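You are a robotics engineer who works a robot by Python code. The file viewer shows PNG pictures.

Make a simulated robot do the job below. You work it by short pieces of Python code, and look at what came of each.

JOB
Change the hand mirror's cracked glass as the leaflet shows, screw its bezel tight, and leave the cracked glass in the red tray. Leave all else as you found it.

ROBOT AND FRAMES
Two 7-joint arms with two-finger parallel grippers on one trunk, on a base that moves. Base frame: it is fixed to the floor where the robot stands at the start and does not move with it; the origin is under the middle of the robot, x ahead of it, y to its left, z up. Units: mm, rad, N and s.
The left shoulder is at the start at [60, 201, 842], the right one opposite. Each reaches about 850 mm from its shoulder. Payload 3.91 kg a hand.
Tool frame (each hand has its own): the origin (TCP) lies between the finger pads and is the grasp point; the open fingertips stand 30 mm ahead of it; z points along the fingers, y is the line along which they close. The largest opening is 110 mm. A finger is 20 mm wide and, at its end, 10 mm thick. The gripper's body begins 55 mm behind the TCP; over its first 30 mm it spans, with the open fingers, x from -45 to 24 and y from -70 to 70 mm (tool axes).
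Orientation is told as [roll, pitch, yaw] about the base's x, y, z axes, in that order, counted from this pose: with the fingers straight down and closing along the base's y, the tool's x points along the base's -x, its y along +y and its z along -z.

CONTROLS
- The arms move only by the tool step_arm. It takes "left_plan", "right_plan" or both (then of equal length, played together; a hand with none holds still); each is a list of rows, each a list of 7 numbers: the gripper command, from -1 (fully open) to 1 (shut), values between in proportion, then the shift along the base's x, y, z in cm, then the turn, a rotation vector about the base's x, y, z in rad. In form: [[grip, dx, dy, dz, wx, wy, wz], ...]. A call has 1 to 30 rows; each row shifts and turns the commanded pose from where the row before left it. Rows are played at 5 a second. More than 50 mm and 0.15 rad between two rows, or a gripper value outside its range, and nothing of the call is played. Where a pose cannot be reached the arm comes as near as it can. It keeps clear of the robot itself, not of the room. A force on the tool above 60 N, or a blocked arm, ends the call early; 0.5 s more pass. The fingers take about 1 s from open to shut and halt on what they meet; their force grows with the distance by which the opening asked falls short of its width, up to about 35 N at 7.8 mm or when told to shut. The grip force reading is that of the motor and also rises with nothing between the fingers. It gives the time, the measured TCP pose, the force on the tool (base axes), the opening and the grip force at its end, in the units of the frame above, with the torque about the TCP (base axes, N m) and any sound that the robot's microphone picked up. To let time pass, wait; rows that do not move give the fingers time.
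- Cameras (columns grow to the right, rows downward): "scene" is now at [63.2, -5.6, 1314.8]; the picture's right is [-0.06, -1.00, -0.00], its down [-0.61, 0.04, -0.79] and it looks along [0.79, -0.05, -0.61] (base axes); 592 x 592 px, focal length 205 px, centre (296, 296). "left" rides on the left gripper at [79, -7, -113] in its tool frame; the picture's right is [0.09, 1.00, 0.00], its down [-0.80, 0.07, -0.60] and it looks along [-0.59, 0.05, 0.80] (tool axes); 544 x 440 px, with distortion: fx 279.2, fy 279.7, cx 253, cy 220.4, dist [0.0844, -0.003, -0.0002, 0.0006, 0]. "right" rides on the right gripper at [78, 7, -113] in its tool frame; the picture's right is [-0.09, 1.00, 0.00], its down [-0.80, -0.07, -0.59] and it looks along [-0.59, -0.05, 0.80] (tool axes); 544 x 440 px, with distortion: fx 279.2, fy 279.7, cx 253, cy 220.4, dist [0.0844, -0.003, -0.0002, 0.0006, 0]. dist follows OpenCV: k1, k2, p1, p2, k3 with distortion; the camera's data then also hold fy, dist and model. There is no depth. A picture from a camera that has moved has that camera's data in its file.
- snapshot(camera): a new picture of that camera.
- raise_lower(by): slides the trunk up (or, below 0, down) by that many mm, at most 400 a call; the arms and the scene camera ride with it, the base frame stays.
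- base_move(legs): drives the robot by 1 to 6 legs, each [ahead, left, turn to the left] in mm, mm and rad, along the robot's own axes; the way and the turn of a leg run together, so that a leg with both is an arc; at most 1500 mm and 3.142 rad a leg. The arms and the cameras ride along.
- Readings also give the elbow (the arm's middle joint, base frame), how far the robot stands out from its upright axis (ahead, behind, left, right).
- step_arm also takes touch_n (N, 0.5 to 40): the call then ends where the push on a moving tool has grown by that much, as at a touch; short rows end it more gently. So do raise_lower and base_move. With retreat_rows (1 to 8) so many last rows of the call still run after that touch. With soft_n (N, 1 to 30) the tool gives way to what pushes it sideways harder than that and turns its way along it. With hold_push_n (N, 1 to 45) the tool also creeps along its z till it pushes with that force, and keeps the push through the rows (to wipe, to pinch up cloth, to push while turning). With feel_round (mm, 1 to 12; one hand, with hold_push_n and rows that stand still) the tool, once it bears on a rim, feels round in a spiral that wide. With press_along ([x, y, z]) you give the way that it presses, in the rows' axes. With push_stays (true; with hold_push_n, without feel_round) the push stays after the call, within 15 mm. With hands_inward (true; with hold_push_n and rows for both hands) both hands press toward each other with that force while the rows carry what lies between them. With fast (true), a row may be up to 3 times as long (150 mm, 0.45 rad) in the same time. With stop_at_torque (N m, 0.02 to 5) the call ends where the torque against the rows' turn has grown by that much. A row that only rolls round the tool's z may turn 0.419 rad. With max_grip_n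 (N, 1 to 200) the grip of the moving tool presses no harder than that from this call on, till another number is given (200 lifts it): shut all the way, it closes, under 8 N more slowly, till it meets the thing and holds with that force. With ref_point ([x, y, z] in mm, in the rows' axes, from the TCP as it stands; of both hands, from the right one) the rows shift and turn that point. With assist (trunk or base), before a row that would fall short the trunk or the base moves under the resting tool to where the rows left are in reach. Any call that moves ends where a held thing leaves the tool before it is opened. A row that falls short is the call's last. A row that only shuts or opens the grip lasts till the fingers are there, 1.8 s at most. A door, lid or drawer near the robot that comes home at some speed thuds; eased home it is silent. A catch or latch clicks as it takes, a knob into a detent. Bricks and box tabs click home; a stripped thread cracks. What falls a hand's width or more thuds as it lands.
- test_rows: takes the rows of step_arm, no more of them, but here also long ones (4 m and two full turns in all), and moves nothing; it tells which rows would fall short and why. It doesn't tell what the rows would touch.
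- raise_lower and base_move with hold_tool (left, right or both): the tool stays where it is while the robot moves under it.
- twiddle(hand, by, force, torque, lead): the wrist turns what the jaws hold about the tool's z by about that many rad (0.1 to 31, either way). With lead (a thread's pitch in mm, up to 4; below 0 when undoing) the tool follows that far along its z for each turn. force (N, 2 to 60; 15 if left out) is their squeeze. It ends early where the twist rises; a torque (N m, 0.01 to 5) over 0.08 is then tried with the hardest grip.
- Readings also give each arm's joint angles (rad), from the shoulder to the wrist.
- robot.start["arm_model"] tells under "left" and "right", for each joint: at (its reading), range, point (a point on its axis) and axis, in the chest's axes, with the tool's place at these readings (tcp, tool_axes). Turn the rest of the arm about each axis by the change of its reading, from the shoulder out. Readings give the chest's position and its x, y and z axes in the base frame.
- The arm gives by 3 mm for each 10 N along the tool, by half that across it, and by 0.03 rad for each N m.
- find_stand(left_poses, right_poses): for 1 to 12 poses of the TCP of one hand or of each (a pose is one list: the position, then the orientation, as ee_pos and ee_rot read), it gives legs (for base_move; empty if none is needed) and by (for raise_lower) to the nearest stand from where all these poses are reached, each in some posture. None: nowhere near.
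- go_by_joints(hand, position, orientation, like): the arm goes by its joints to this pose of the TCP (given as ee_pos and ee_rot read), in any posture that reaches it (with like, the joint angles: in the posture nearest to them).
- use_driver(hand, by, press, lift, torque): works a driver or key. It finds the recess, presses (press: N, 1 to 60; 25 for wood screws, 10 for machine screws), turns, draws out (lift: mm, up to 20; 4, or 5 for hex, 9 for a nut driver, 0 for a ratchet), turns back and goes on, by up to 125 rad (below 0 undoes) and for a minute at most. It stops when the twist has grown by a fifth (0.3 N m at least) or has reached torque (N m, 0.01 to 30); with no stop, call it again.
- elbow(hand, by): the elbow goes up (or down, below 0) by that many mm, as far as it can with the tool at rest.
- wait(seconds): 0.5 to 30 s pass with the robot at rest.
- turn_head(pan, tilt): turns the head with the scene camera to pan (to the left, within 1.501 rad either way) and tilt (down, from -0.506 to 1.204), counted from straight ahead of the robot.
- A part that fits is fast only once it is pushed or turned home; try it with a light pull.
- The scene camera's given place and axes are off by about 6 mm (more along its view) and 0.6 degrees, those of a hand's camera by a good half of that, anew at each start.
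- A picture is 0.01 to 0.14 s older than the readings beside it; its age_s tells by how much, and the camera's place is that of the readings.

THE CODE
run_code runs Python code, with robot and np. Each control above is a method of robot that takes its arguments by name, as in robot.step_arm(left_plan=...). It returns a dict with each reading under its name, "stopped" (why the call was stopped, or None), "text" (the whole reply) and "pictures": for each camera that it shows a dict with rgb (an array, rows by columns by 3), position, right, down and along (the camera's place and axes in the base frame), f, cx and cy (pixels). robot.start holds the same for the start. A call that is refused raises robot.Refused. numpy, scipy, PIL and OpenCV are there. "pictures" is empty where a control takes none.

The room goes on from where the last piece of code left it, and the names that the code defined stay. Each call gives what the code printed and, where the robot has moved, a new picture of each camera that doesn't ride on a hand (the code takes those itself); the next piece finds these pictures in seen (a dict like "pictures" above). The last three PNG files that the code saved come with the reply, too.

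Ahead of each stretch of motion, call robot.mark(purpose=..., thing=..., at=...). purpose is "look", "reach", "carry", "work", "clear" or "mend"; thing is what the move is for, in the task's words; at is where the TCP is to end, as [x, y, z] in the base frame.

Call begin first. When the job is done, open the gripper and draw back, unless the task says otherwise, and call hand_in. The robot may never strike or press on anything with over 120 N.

Request:
begin()

```text
The code runs in /workdir/runs/start0.
clock: 0.0
left_ee_pos: [468.7, 169.3, 1034.5]
left_ee_rot: [0.0, 0.001, 0.0]
left_force: [-0.2, -0.2, 0.2]
left_torque: [0.02, -0.03, 0.02]
left_finger_gap: 110.1
left_finger_force: 0.1
left_joint angles: [-0.379, 0.398, 0.012, 1.007, -0.342, 1.857, 0.314]
left_elbow: [184.0, 263.8, 1153.3]
right_ee_pos: [391.3, -212.4, 965.7]
right_ee_rot: [-0.001, 0.0, 0.001]
right_force: [-0.7, -0.5, 0.9]
right_torque: [0.04, -0.04, 0.0]
right_finger_gap: 109.9
right_finger_force: 0.1
right_joint angles: [-0.197, 0.105, 0.115, 1.545, -0.344, 1.602, 0.321]
right_elbow: [92.5, -312.2, 1157.6]
trunk travel left (down, up): [-286.0, 304.0]
robot x, y, heading: [1.5, -0.2, 0.001]
stands out: [515.0, 287.0, 335.0, 382.0]
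chest position: [1.3, -1.1, 842.0]
chest axes: [[1.0, 0.0, -0.0016], [0.0, 1.0, 0.0002], [0.0016, -0.0002, 1.0]]
head pan, tilt: [-0.059, 0.656]
at 0 s; pictures: scene
```

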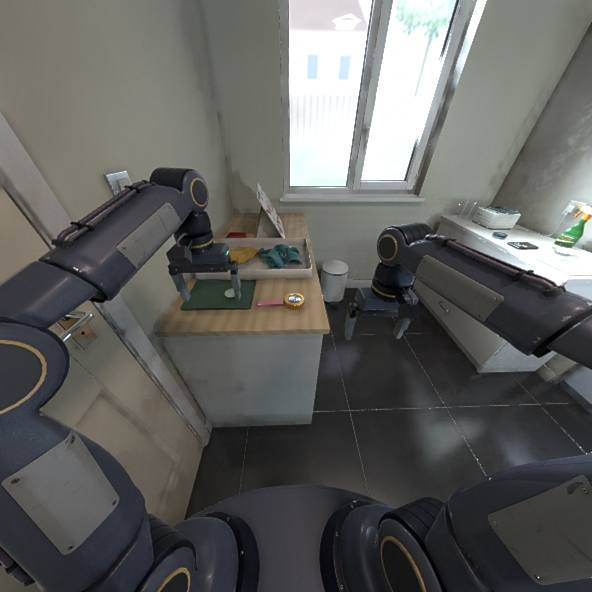

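```python
from PIL import Image
import cv2
print(robot.start.keys())
print(robot.start['arm_model'])
def save(p,name,scale=1,crop=None):
    im=Image.fromarray(np.asarray(p['rgb']).astype('uint8'))
    if crop: im=im.crop(crop)
    if scale!=1: im=im.resize((int(im.width*scale),int(im.height*scale)),Image.LANCZOS)
    im.save(name)
S=robot.snapshot(camera='scene')['pictures']['scene']
L=robot.snapshot(camera='left')['pictures']['left']
R=robot.snapshot(camera='right')['pictures']['right']
save(S,'s.png',5,(150,170,350,350))
save(L,'l.png',2)
save(R,'r.png',2)
for p in (S,L,R): print({k:v for k,v in p.items() if k!='rgb'})
```

```text
dict_keys(['stopped', 'text', 'clock', 'left_ee_pos', 'left_ee_rot', 'left_force', 'left_torque', 'left_finger_gap', 'left_finger_force', 'left_joint angles', 'left_elbow', 'right_ee_pos', 'right_ee_rot', 'right_force', 'right_torque', 'right_finger_gap', 'right_finger_force', 'right_joint angles', 'right_elbow', 'trunk travel left (down, up)', 'robot x, y, heading', 'stands out', 'chest position', 'chest axes', 'head pan, tilt', 'pictures', 'arm_model'])
{'left': {'at': [-0.37926, 0.39863, 0.01257, 1.00653, -0.34226, 1.85755, 0.31346], 'range': [[-2.25147, 2.25147], [-1.46608, 2.05949], [-2.56563, 2.56563], [0.03491, 2.6529], [-2.86234, 2.86234], [-2.00713, 2.00713], [-3.00197, 3.00197]], 'point': [[58.9, 146.3, -150.9], [58.7, 201.5, 0.3], [95.1, 219.9, 93.1], [180.1, 262.8, 309.7], [271.1, 233.2, 338.2], [464.6, 170.5, 398.6], [464.7, 170.5, 328.6]], 'axis': [[-0.0015, 0.3431, 0.9393], [0.3707, 0.8726, -0.3181], [-0.3592, -0.1811, -0.9155], [0.3815, 0.8668, -0.3212], [-0.9118, 0.2958, -0.2849], [0.3084, 0.9513, 0.0006], [-0.0022, 0.0001, 1.0]], 'slides': [False, False, False, False, False, False, False], 'tcp': [465.0, 170.5, 193.6], 'tool_axes':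 [[-1.0, 0.0, -0.0022], [0.0, 1.0, -0.0001], [0.0022, -0.0001, -1.0]]}, 'right': {'at': [-0.19757, 0.1042, 0.11606, 1.54549, -0.3447, 1.60204, 0.32166], 'range': [[-2.25147, 2.25147], [-1.46608, 2.05949], [-2.56563, 2.56563], [0.03491, 2.6529], [-2.86234, 2.86234], [-2.00713, 2.00713], [-3.00197, 3.00197]], 'point': [[58.9, -146.1, -150.8], [58.7, -201.3, 0.3], [68.9, -233.9, 95.8], [92.7, -310.0, 318.6], [187.3, -278.5, 321.9], [388.5, -211.4, 329.1], [388.7, -211.4, 259.1]], 'axis': [[0.0015, 0.3428, -0.9394], [-0.1968, 0.9212, 0.3358], [0.1006, -0.3217, 0.9415], [-0.3083, 0.8896, 0.3369], [0.9482, 0.3159, 0.0336], [-0.3161, 0.9487, -0.0008], [0.0024, -0.0001, -1.0]], 'slides': [False, False, False, False, False, False, False], 'tcp': [389.0, -211.5, 124.1], 'tool_axes': [[-1.0, 0.0001, -0.0024], [0.0001, 1.0, -0.0001], [0.0024, -0.0001, -1.0]]}}
{'position': array([  63.2,   -5.6, 1314.8]), 'right': array([-5.900e-02, -9.983e-01, -1.000e-04]), 'down': array([-0.6101,  0.0361, -0.7915]), 'along': array([ 0.7902, -0.0467, -0.6111]), 'f': 205.1, 'cx': 296.0, 'cy': 296.0, 'age_s': 0.121}
{'position': array([ 391.9,  162.2, 1146.4]), 'right': array([-8.790e-02,  9.961e-01,  7.000e-04]), 'down': array([0.8017, 0.0703, 0.5935]), 'along': array([ 0.5911,  0.0527, -0.8048]), 'f': 279.2, 'cx': 253.0, 'cy': 220.4, 'fy': 279.7, 'dist': array([ 0.0844, -0.003 , -0.0002,  0.0006,  0.    ]), 'model': 'radial', 'age_s': 0.127}
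{'position': array([ 313.2, -203.6, 1076.5]), 'right': array([ 8.88e-02,  9.96e-01, -3.00e-04]), 'down': array([ 0.801 , -0.0712,  0.5943]), 'along': array([ 0.592 , -0.0529, -0.8042]), 'f': 279.2, 'cx': 253.0, 'cy': 220.4, 'fy': 279.7, 'dist': array([ 0.0844, -0.003 , -0.0002,  0.0006,  0.    ]), 'model': 'radial', 'age_s': 0.108}
at 0 s; pictures: s.png, l.png, r.png
```

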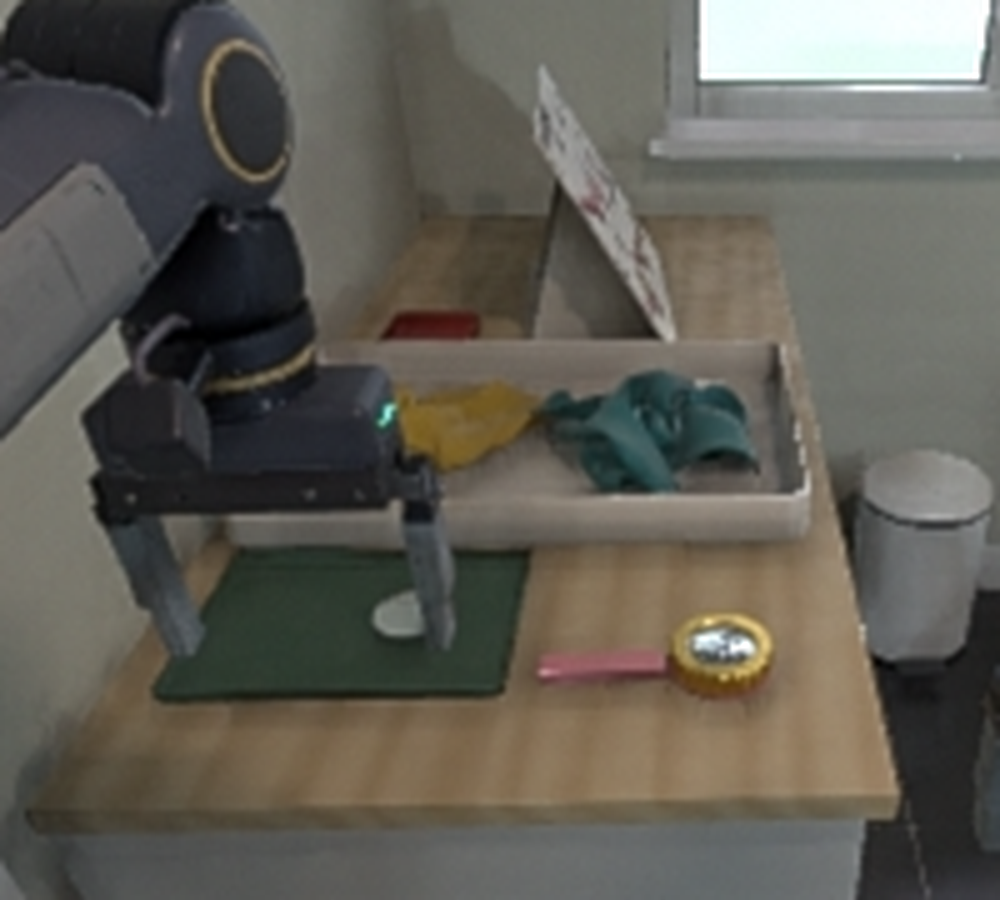

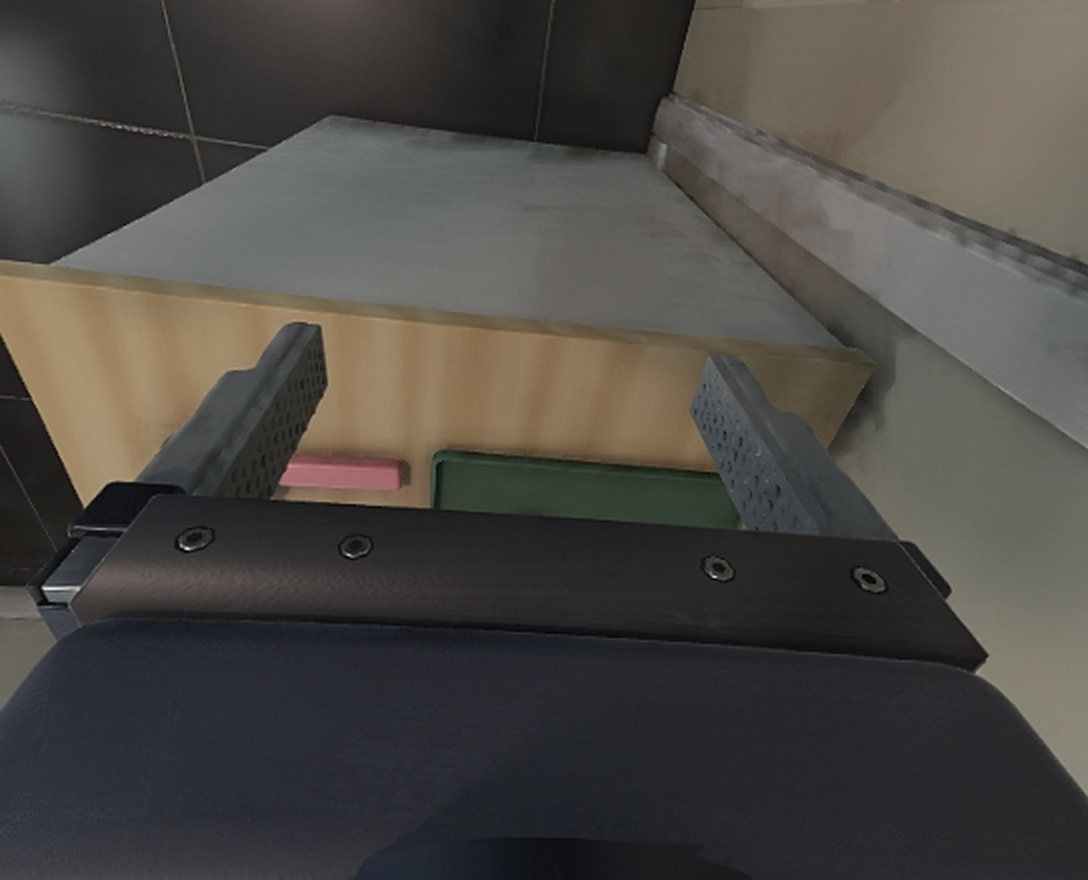

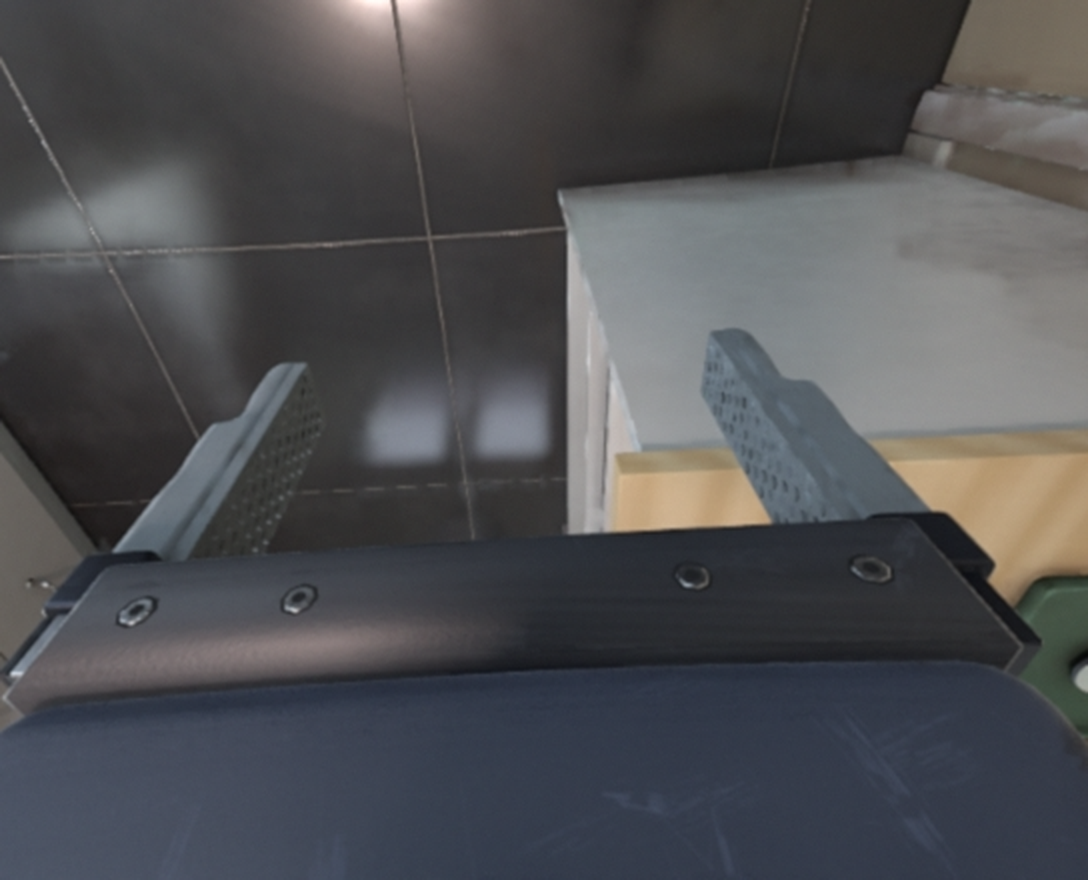

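```python
def ray(p,u,v):
    f=p['f']; fy=p.get('fy',f)
    if 'dist' in p:
        K=np.array([[f,0,p['cx']],[0,fy,p['cy']],[0,0,1.]])
        x,y=cv2.undistortPoints(np.array([[[u,v]]],float),K,np.array(p['dist'],float))[0,0]
    else: x,y=(u-p['cx'])/f,(v-p['cy'])/fy
    d=np.array(p['right'])*x+np.array(p['down'])*y+np.array(p['along'])
    return np.array(p['position'],float),d/np.linalg.norm(d)
def onz(p,u,v,z):
    o,d=ray(p,u,v); return o+d*(z-o[2])/d[2]
def tri(*obs):
    A=np.zeros((3,3));b=np.zeros(3);rs=[]
    for p,u,v in obs:
        o,d=ray(p,u,v);M=np.eye(3)-np.outer(d,d);A+=M;b+=M@o;rs.append((o,M))
    X=np.linalg.solve(A,b)
    return X.round(1),[round(float(np.linalg.norm(M@(X-o))),1) for o,M in rs]
def proj(p,X):
    X=np.atleast_2d(np.array(X,float))-np.array(p['position'])
    x=X@np.array(p['right']);y=X@np.array(p['down']);z=X@np.array(p['along'])
    x=x/z;y=y/z
    if 'dist' in p:
        k1,k2,p1,p2,k3=p['dist'];r2=x*x+y*y;k=1+k1*r2+k2*r2**2+k3*r2**3
        x,y=x*k+2*p1*x*y+p2*(r2+2*x*x),y*k+p1*(r2+2*y*y)+2*p2*x*y
    return np.stack([p['cx']+p['f']*x,p['cy']+p.get('fy',p['f'])*y],-1)
S0,L0,R0=S,L,R
s=lambda u,v:(S0,150+u/5,170+v/5)
print(tri(s(897,793),(R0,617/2,474/2)))
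print(tri(s(27,811),(L0,875/2,365/2)))
print('handle end',tri(s(541,662),(L0,402/2,477/2)))
print('mat',tri(s(503,692),(L0,435/2,452/2)))
print('floor',tri((S0,312,424),(L0,332/2,115/2),(R0,560/2,190/2)))
save(S0,'s.png',2)
```

```text
(array([ 556.7, -151.6,  787. ]), [2.9, 2.9])
(array([564.9, 438.3, 792.6]), [3.1, 3.1])
handle end (array([683.4, 105.1, 809.1]), [1.4, 1.4])
mat (array([659.1, 131.2, 803. ]), [0.5, 0.5])
floor (array([ 562.7, -130.6,  -27.9]), [7.2, 3.3, 7.1])
at 0 s; pictures: s.png
```

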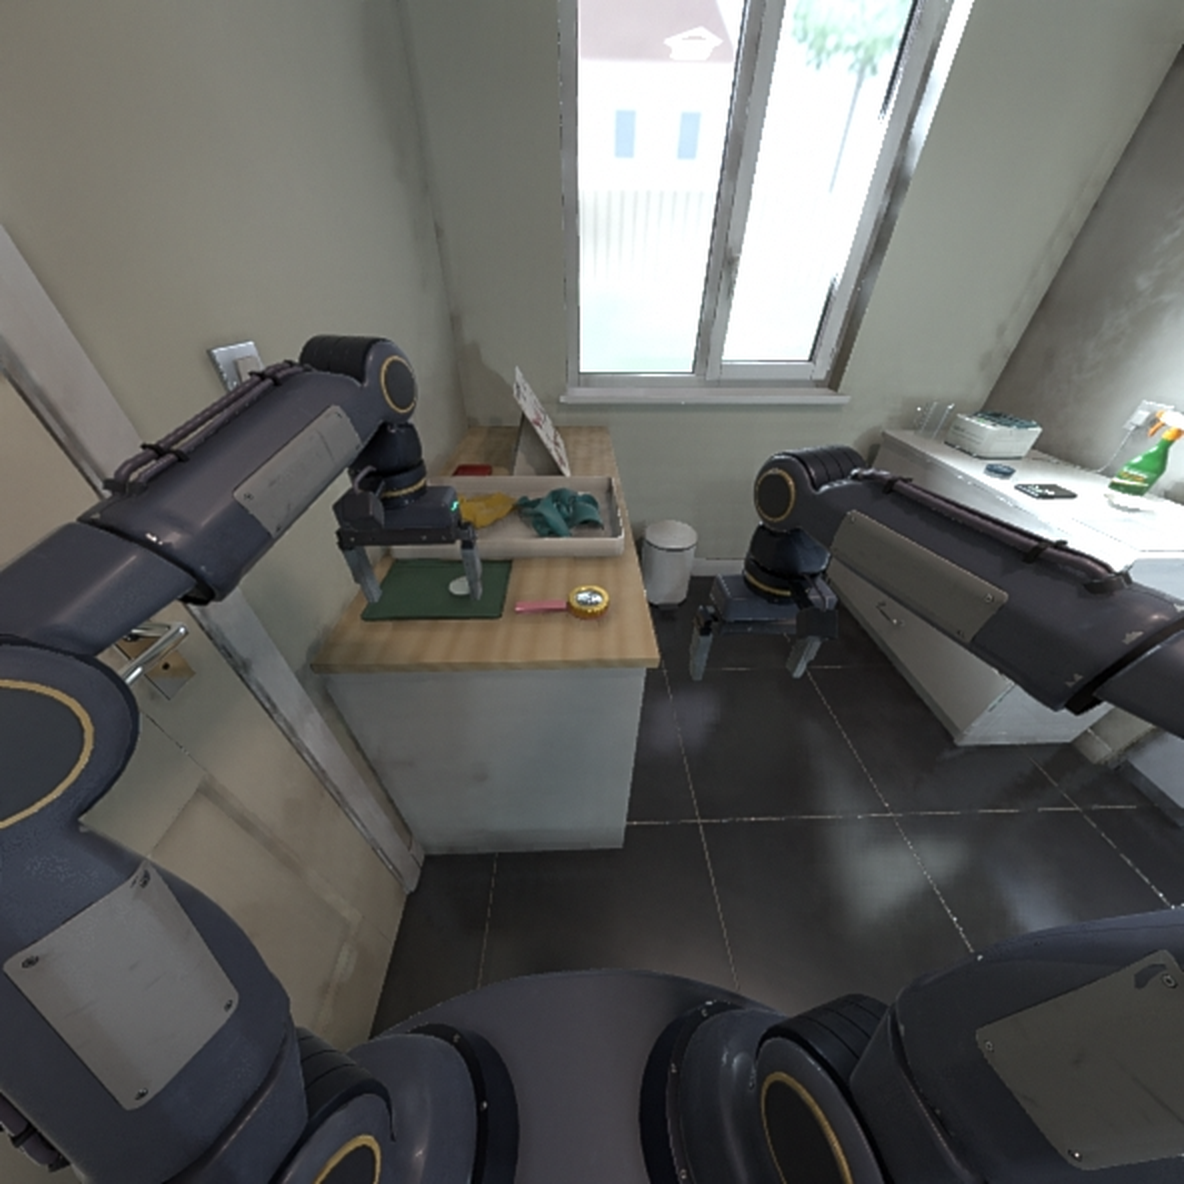

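```python
for n,(u,v),z in [('leaf foot near',s(672,338)[1:],795),('red tray fl',s(385,336)[1:],815),('red tray br',s(480,314)[1:],815),('far r',s(770,217)[1:],795),('far l',s(422,217)[1:],795),('tray nr',s(805,540)[1:],795),('tray nl',s(230,545)[1:],795),('tray fr top',s(785,343)[1:],850),('tray nr top',s(808,495)[1:],850),
 ('mirror',s(723,646)[1:],820),('new glass',s(405,615)[1:],800),('mat nl',s(155,697)[1:],797),('mat fr',s(532,550)[1:],797),('bin',(667/2,605/2),0),('cab r',(958/2,743/2),0),('cab r2',(1085/2,743/2),0),('wall',(720/2,575/2),0),('right thing',(1115/2,770/2),0),('right thing',(1180/2,835/2),0),('door',(410/2,890/2),0)]:
    print(n,onz(S0,u,v,z).round())
save(S0,'s.png',12,(215,175,295,255))
```

```text
leaf foot near [1367.   -6.  795.]
red tray fl [1345.  357.  815.]
red tray br [1414.  247.  815.]
far r [1901. -184.  795.]
far l [1937.  419.  795.]
tray nr [ 869. -124.  795.]
tray nl [892. 411. 795.]
tray fr top [1206. -137.  850.]
tray nr top [ 857. -122.  850.]
mirror [683. -37. 820.]
new glass [765. 226. 800.]
mat nl [675. 397. 797.]
mat fr [864. 129. 797.]
bin [1634. -477.    0.]
cab r [  810. -1352.     0.]
cab r2 [  784. -1802.     0.]
wall [1875. -823.    0.]
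right thing [  683. -1801.     0.]
right thing [  482. -1778.     0.]
door [477. 463.   0.]
at 0 s; pictures: s.png
```

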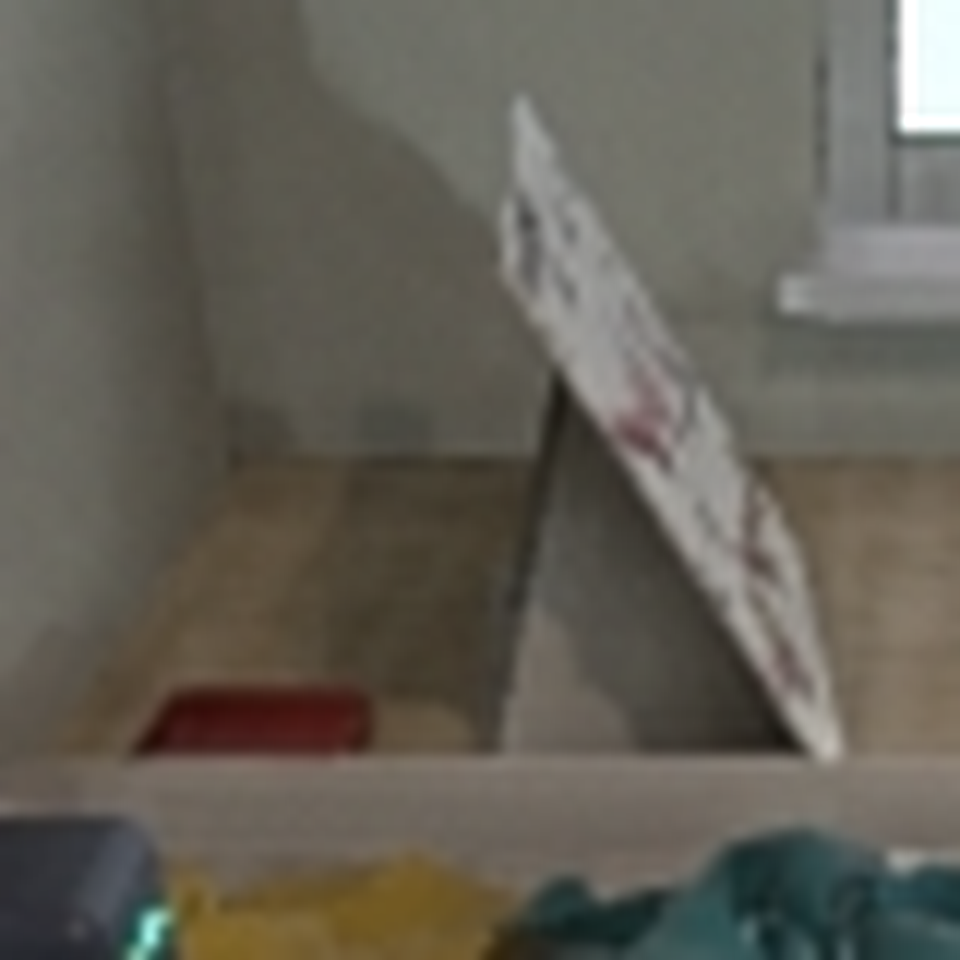

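```python
robot.mark(purpose='look',thing='floor on the way to the counter front',at=[391,-212,966])
r=robot.turn_head(pan=-0.8,tilt=0.66)
print(r['text'])
```

```text
clock: 1.5
left_ee_pos: [468.7, 169.2, 1034.9]
left_ee_rot: [0.0, 0.001, 0.0]
left_force: [-0.5, 0.0, 0.1]
left_torque: [0.02, 0.0, -0.05]
left_finger_gap: 110.1
left_finger_force: 0.1
left_joint angles: [-0.379, 0.4, 0.012, 1.004, -0.342, 1.861, 0.314]
left_elbow: [181.7, 261.8, 1151.5]
right_ee_pos: [391.3, -212.5, 966.0]
right_ee_rot: [-0.001, 0.002, 0.001]
right_force: [-0.1, -0.1, 0.8]
right_torque: [0.04, -0.01, -0.01]
right_finger_gap: 109.9
right_finger_force: 0.0
right_joint angles: [-0.197, 0.105, 0.115, 1.543, -0.344, 1.604, 0.321]
right_elbow: [95.6, -308.4, 1159.5]
trunk travel left (down, up): [-286.0, 304.0]
robot x, y, heading: [1.5, -0.2, 0.001]
stands out: [516.0, 287.0, 335.0, 382.0]
chest position: [1.3, -1.2, 842.0]
chest axes: [[1.0, 0.0, -0.0016], [0.0, 1.0, 0.0002], [0.0016, -0.0002, 1.0]]
head pan, tilt: [-0.798, 0.66]
at 1 s; pictures: scene
```

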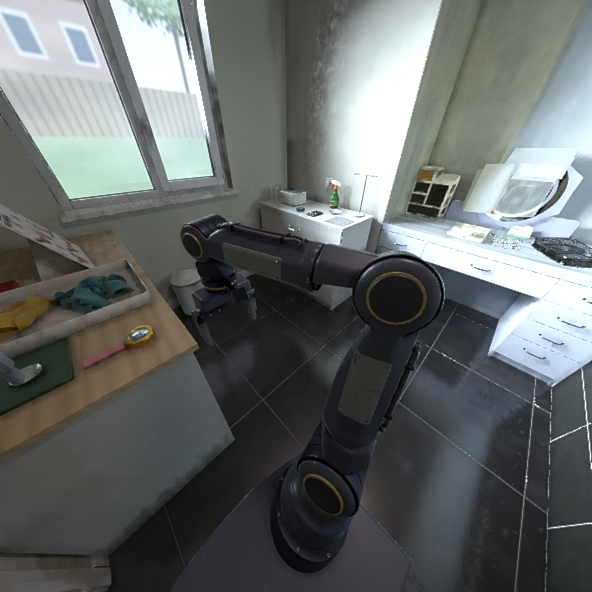

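```python
S1=seen['scene']
robot.mark(purpose='look',thing='leaflet',at=[1212,-169,966])
r=robot.base_move(legs=[[250,-640,0],[652,-526,np.pi/2]])
print(r['text'])
```

```text
clock: 9.4
left_ee_pos: [804.1, -72.9, 1034.9]
left_ee_rot: [0.0, 0.002, 1.607]
left_force: [0.7, -1.1, -0.1]
left_torque: [-0.01, -0.01, 0.01]
left_finger_gap: 110.1
left_finger_force: 0.1
left_joint angles: [-0.38, 0.398, 0.012, 1.005, -0.342, 1.859, 0.314]
left_elbow: [720.4, -358.9, 1149.8]
right_ee_pos: [1189.0, -134.8, 964.9]
right_ee_rot: [0.001, 0.001, 1.605]
right_force: [0.0, -0.9, 0.1]
right_torque: [0.01, -0.01, 0.0]
right_finger_gap: 109.9
right_finger_force: 0.0
right_joint angles: [-0.197, 0.103, 0.117, 1.546, -0.344, 1.604, 0.321]
right_elbow: [1296.5, -430.2, 1159.2]
trunk travel left (down, up): [-286.0, 304.0]
robot x, y, heading: [993.0, -534.5, 1.604]
stands out: [515.0, 287.0, 336.0, 382.0]
chest position: [991.0, -531.8, 841.9]
chest axes: [[-0.0356, 0.9994, -0.0013], [-0.9994, -0.0356, 0.0], [0.0, 0.0013, 1.0]]
head pan, tilt: [-0.798, 0.66]
cut short: leg 2
at 9 s; pictures: scene
```

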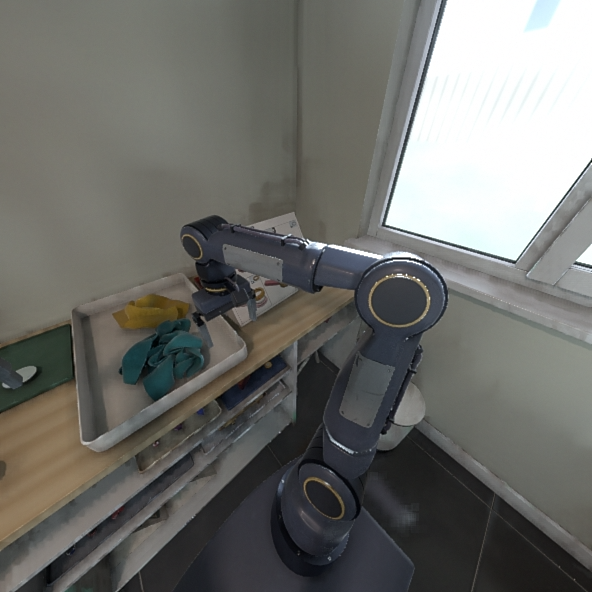

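```python
print(r['stopped'])
S2=seen['scene']
save(S2,'s.png',6,(180,190,340,350))
print(tri((S2,294,212),(S0,215+521/12,175+95/12)))
print(tri((S2,242,325),(S0,215+825/12,175+762/12)))
L=robot.snapshot(camera='left')['pictures']['left']
R=robot.snapshot(camera='right')['pictures']['right']
L2,R2=L,R
save(L,'l.png',2)
save(R,'r.png',2)
```

```text
None
(array([1668. ,  158.1, 1066.7]), [1.6, 1.6])
(array([1263.3,   -9.8,  820.4]), [12.2, 12.2])
at 9 s; pictures: s.png, l.png, r.png
```

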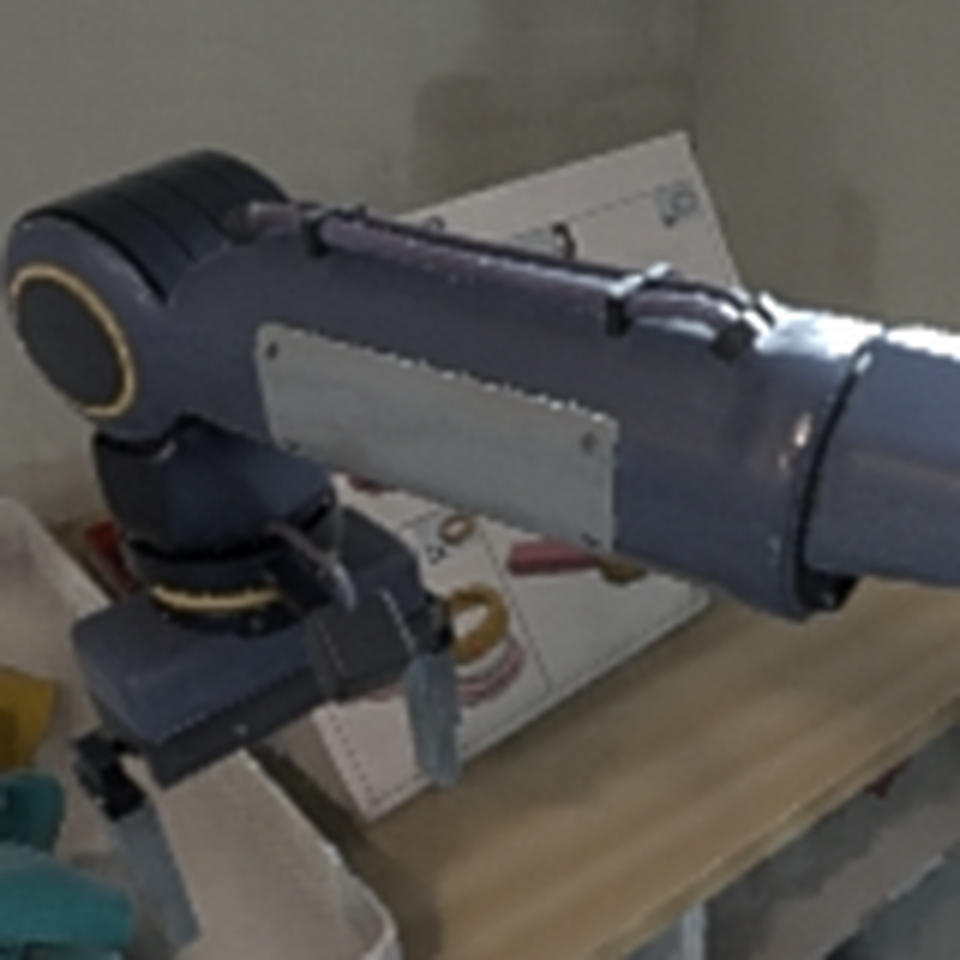

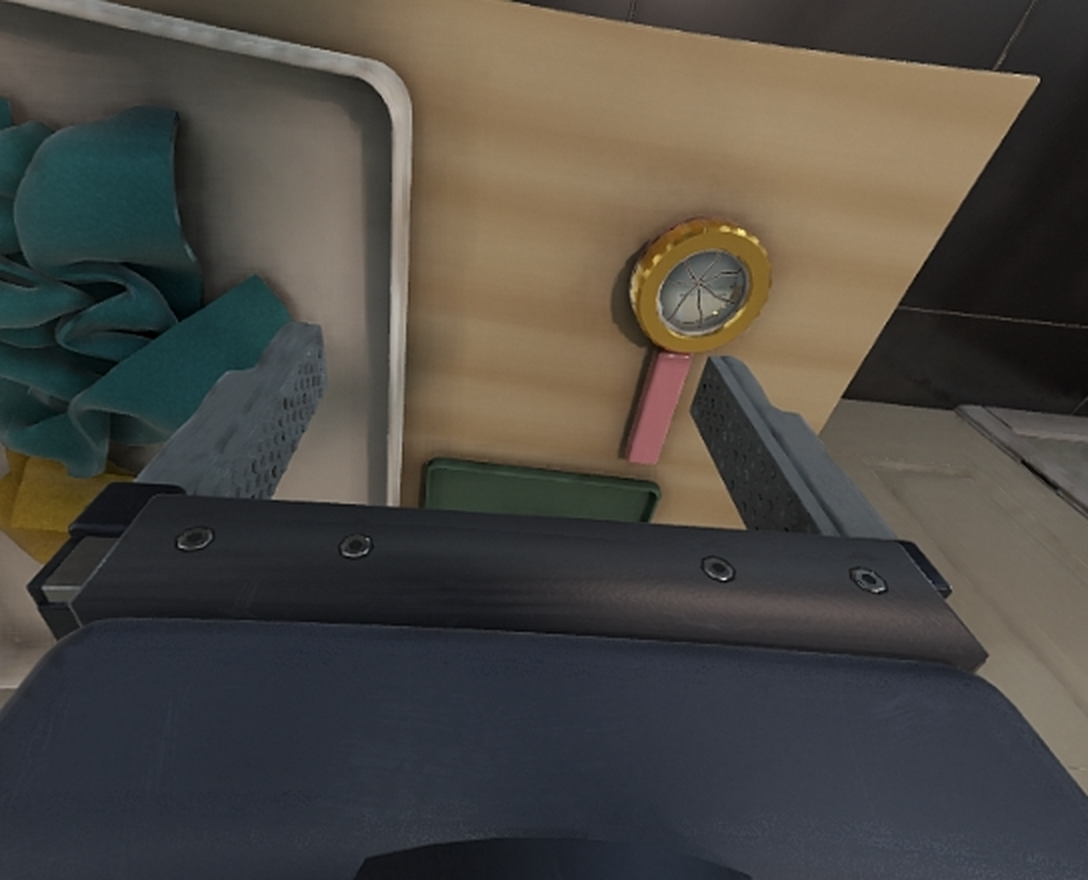

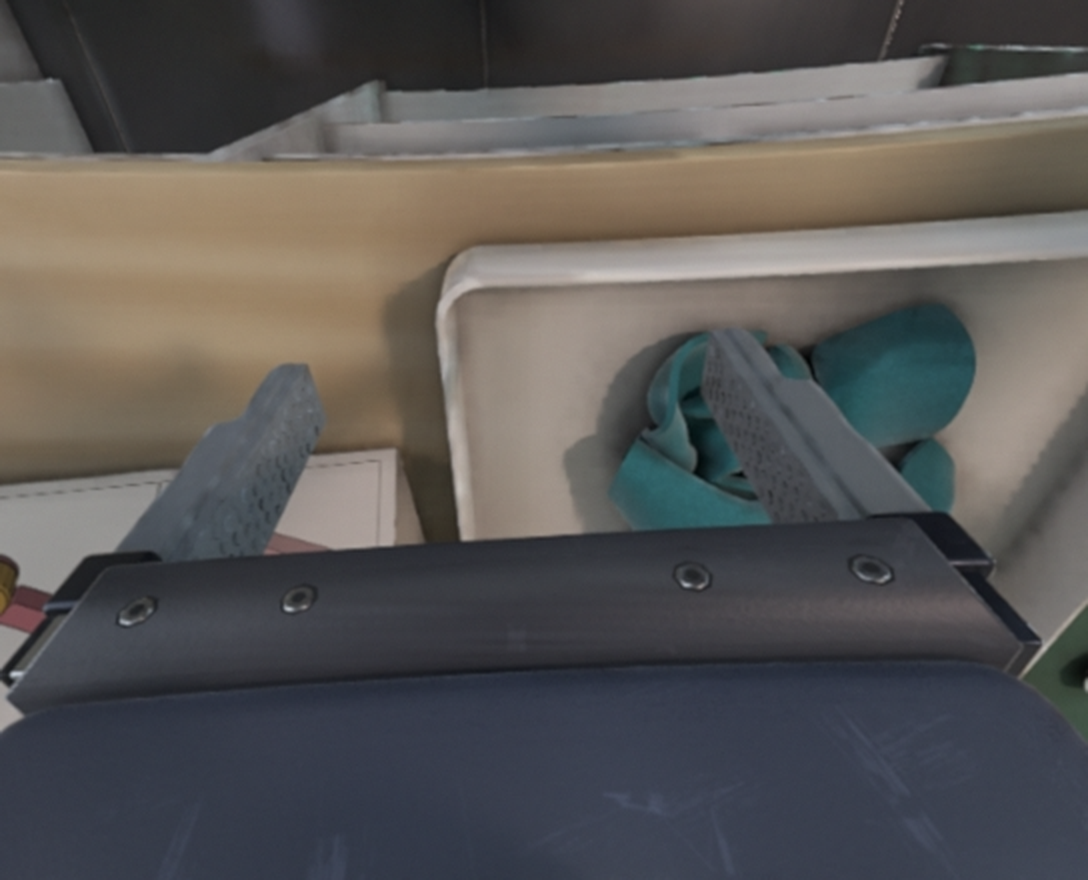

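```python
from scipy.spatial.transform import Rotation as Rot, Slerp
RB=np.diag([-1.,1,-1])
st=dict(r)
def rpy2R(e): return Rot.from_euler('xyz',e).as_matrix()@RB
def R2rpy(Rm): return Rot.from_matrix(Rm@RB.T).as_euler('xyz')
def pose(h): return np.array(st[h+'_ee_pos'],float),rpy2R(st[h+'_ee_rot'])
def frame(z,x):
    z=np.array(z,float);z/=np.linalg.norm(z);x=np.array(x,float);x=x-z*(x@z);x/=np.linalg.norm(x)
    return np.stack([x,np.cross(z,x),z],1)
def gcmd(gap): return float(np.clip(1-2*gap/110,-1,1))
G={'left':-1.,'right':-1.}
def rows(h,wps,step=40,ang=0.13,start=None):
    p,Rm=start if start is not None else pose(h); g=G[h]; out=[]
    for w in wps:
        p1=p if w[0] is None else np.array(w[0],float); R1=Rm if w[1] is None else w[1]
        g1=g if len(w)<3 or w[2] is None else w[2]
        stp=w[3] if len(w)>3 else step
        rv=Rot.from_matrix(R1@Rm.T).as_rotvec()
        n=max(1,int(np.ceil(np.linalg.norm(p1-p)/stp)),int(np.ceil(np.linalg.norm(rv)/ang)))
        for i in range(n): out.append([g1,*((p1-p)/n/10),*(rv/n)])
        p,Rm,g=p1,R1,g1
    return [[float(a) for a in o] for o in out]
def show(r,hs=('left','right')):
    for h in hs:
        print(h,'pos',r[h+'_ee_pos'],'rot',r[h+'_ee_rot'],'F',r[h+'_force'],'T',r[h+'_torque'],'gap',r[h+'_finger_gap'],'gf',r[h+'_finger_force'],'q',r[h+'_joint angles'],'elb',r[h+'_elbow'])
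    print('stopped:',r['stopped'],'| clock',r['clock'],'| base',r.get('robot x, y, heading'),'chest',r.get('chest position'))
    for l in r['text'].split('\n'):
        if not l.startswith(('left_','right_','clock','trunk travel','robot x','stands out','chest','head pan')): print('  >',l)
def do(r,hs=('left','right')):
    global st
    st=dict(r); show(r,hs); return r
def play(left=None,right=None,**kw):
    if left and right:
        n=max(len(left),len(right))
        left=left+[[left[-1][0],0,0,0,0,0,0]]*(n-len(left)); right=right+[[right[-1][0],0,0,0,0,0,0]]*(n-len(right))
    a={}
    if left: a['left_plan']=left; G['left']=left[-1][0]
    if right: a['right_plan']=right; G['right']=right[-1][0]
    return do(robot.step_arm(**a,**kw),[h for h in('left','right') if h+'_plan' in a])
def snap(c): return robot.snapshot(camera=c)['pictures'][c]
Rt=frame([0.08,0.68,-0.73],[-0.1,-1,0])
pl=rows('right',[([1445,-115,1095],Rt)])
print(robot.test_rows(right_plan=pl)['text'])
```

```text
every row is in reach
at 9 s; pictures: scene
```

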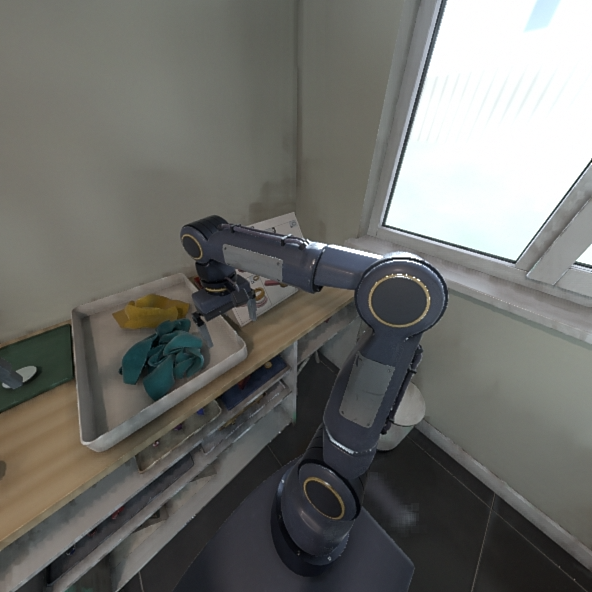

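```python
robot.mark(purpose='look',thing='leaflet',at=[1445,-115,1095])
r=play(right=pl)
R3=snap('right')
Image.fromarray(R3['rgb']).crop((20,0,500,300)).rotate(180).resize((1440,900),Image.LANCZOS).save('r.png')
S3=snap('scene'); save(S3,'s.png',7,(190,190,340,340))
```

```text
right pos [1445.8, -113.2, 1093.1] rot [-0.03, -0.752, 1.487] F [0.3, -0.4, -0.5] T [-0.01, 0.02, -0.04] gap 109.9 gf 0.0 q [0.012, -0.19, -0.305, 1.326, -0.183, 1.136, -0.347] elb [1307.0, -525.4, 1152.9]
stopped: None | clock 11.4 | base [992.9, -534.7, 1.604] chest [991.4, -532.1, 841.9]
  > right joints allow a turn about the tool's z of: [3.491, -2.793]
at 11 s; pictures: scene, r.png, s.png
```

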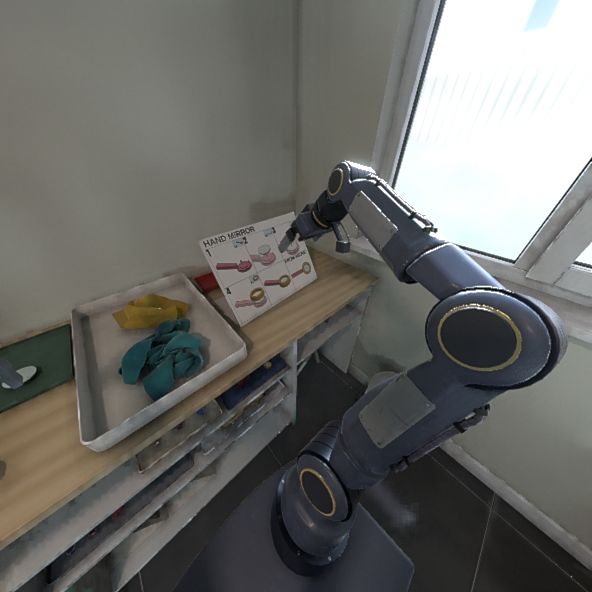

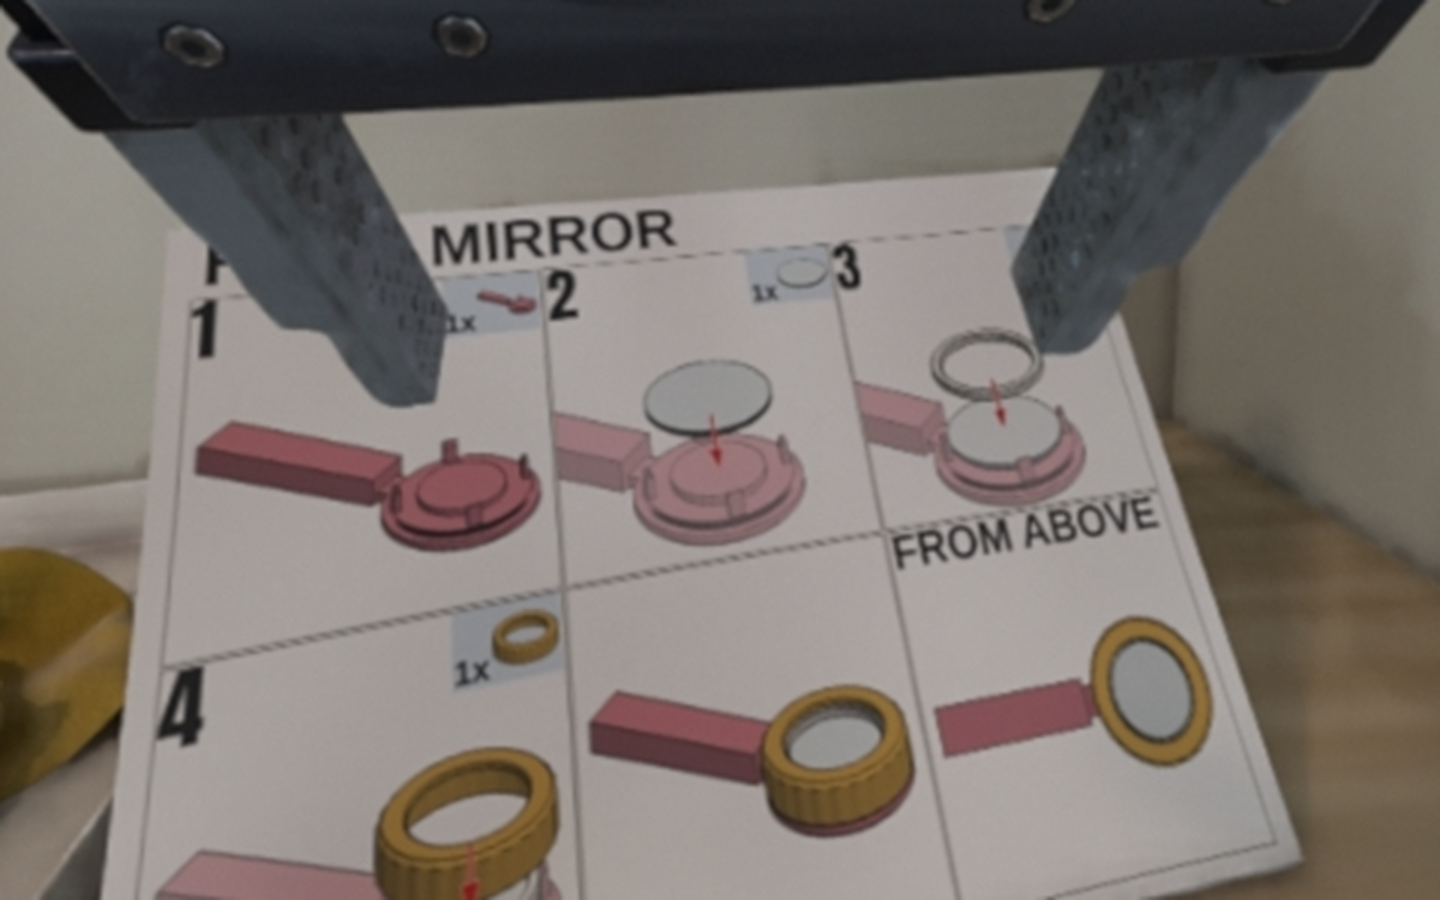

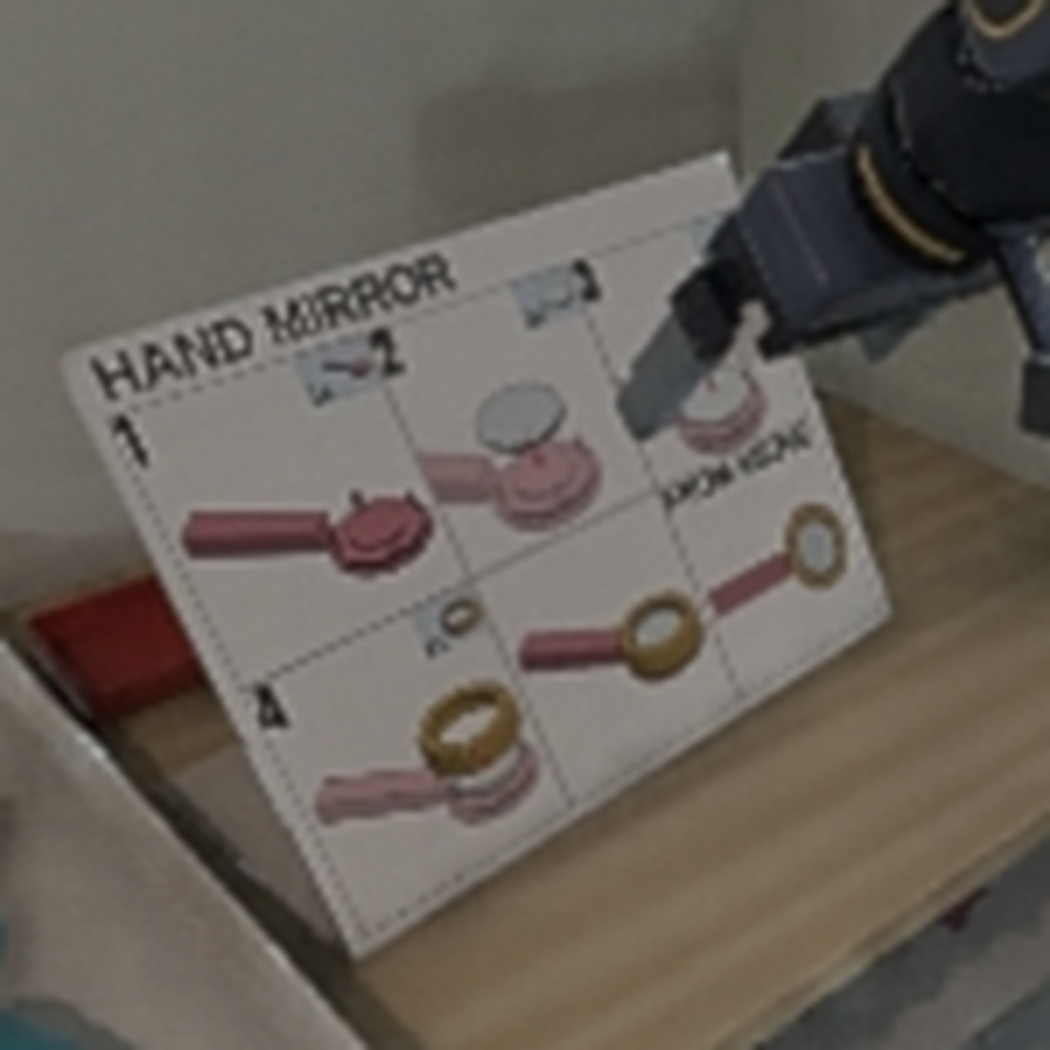

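```python
def avg(c,n=3):
    ps=[snap(c) for i in range(n)]; p=dict(ps[0]); p['rgb']=np.mean([q['rgb'].astype(float) for q in ps],0).round().astype('uint8'); return p
R3=avg('right')
im=Image.fromarray(R3['rgb']).crop((20,0,500,300)).rotate(180)
im.crop((180,75,390,190)).resize((1470,805),Image.BICUBIC).save('a.png')
im.crop((55,120,195,200)).resize((1260,720),Image.BICUBIC).save('b.png')
L2=avg('left'); save(L2,'c.png',7,(280,95,420,245))
```

```text
at 11 s; pictures: a.png, b.png, c.png
```

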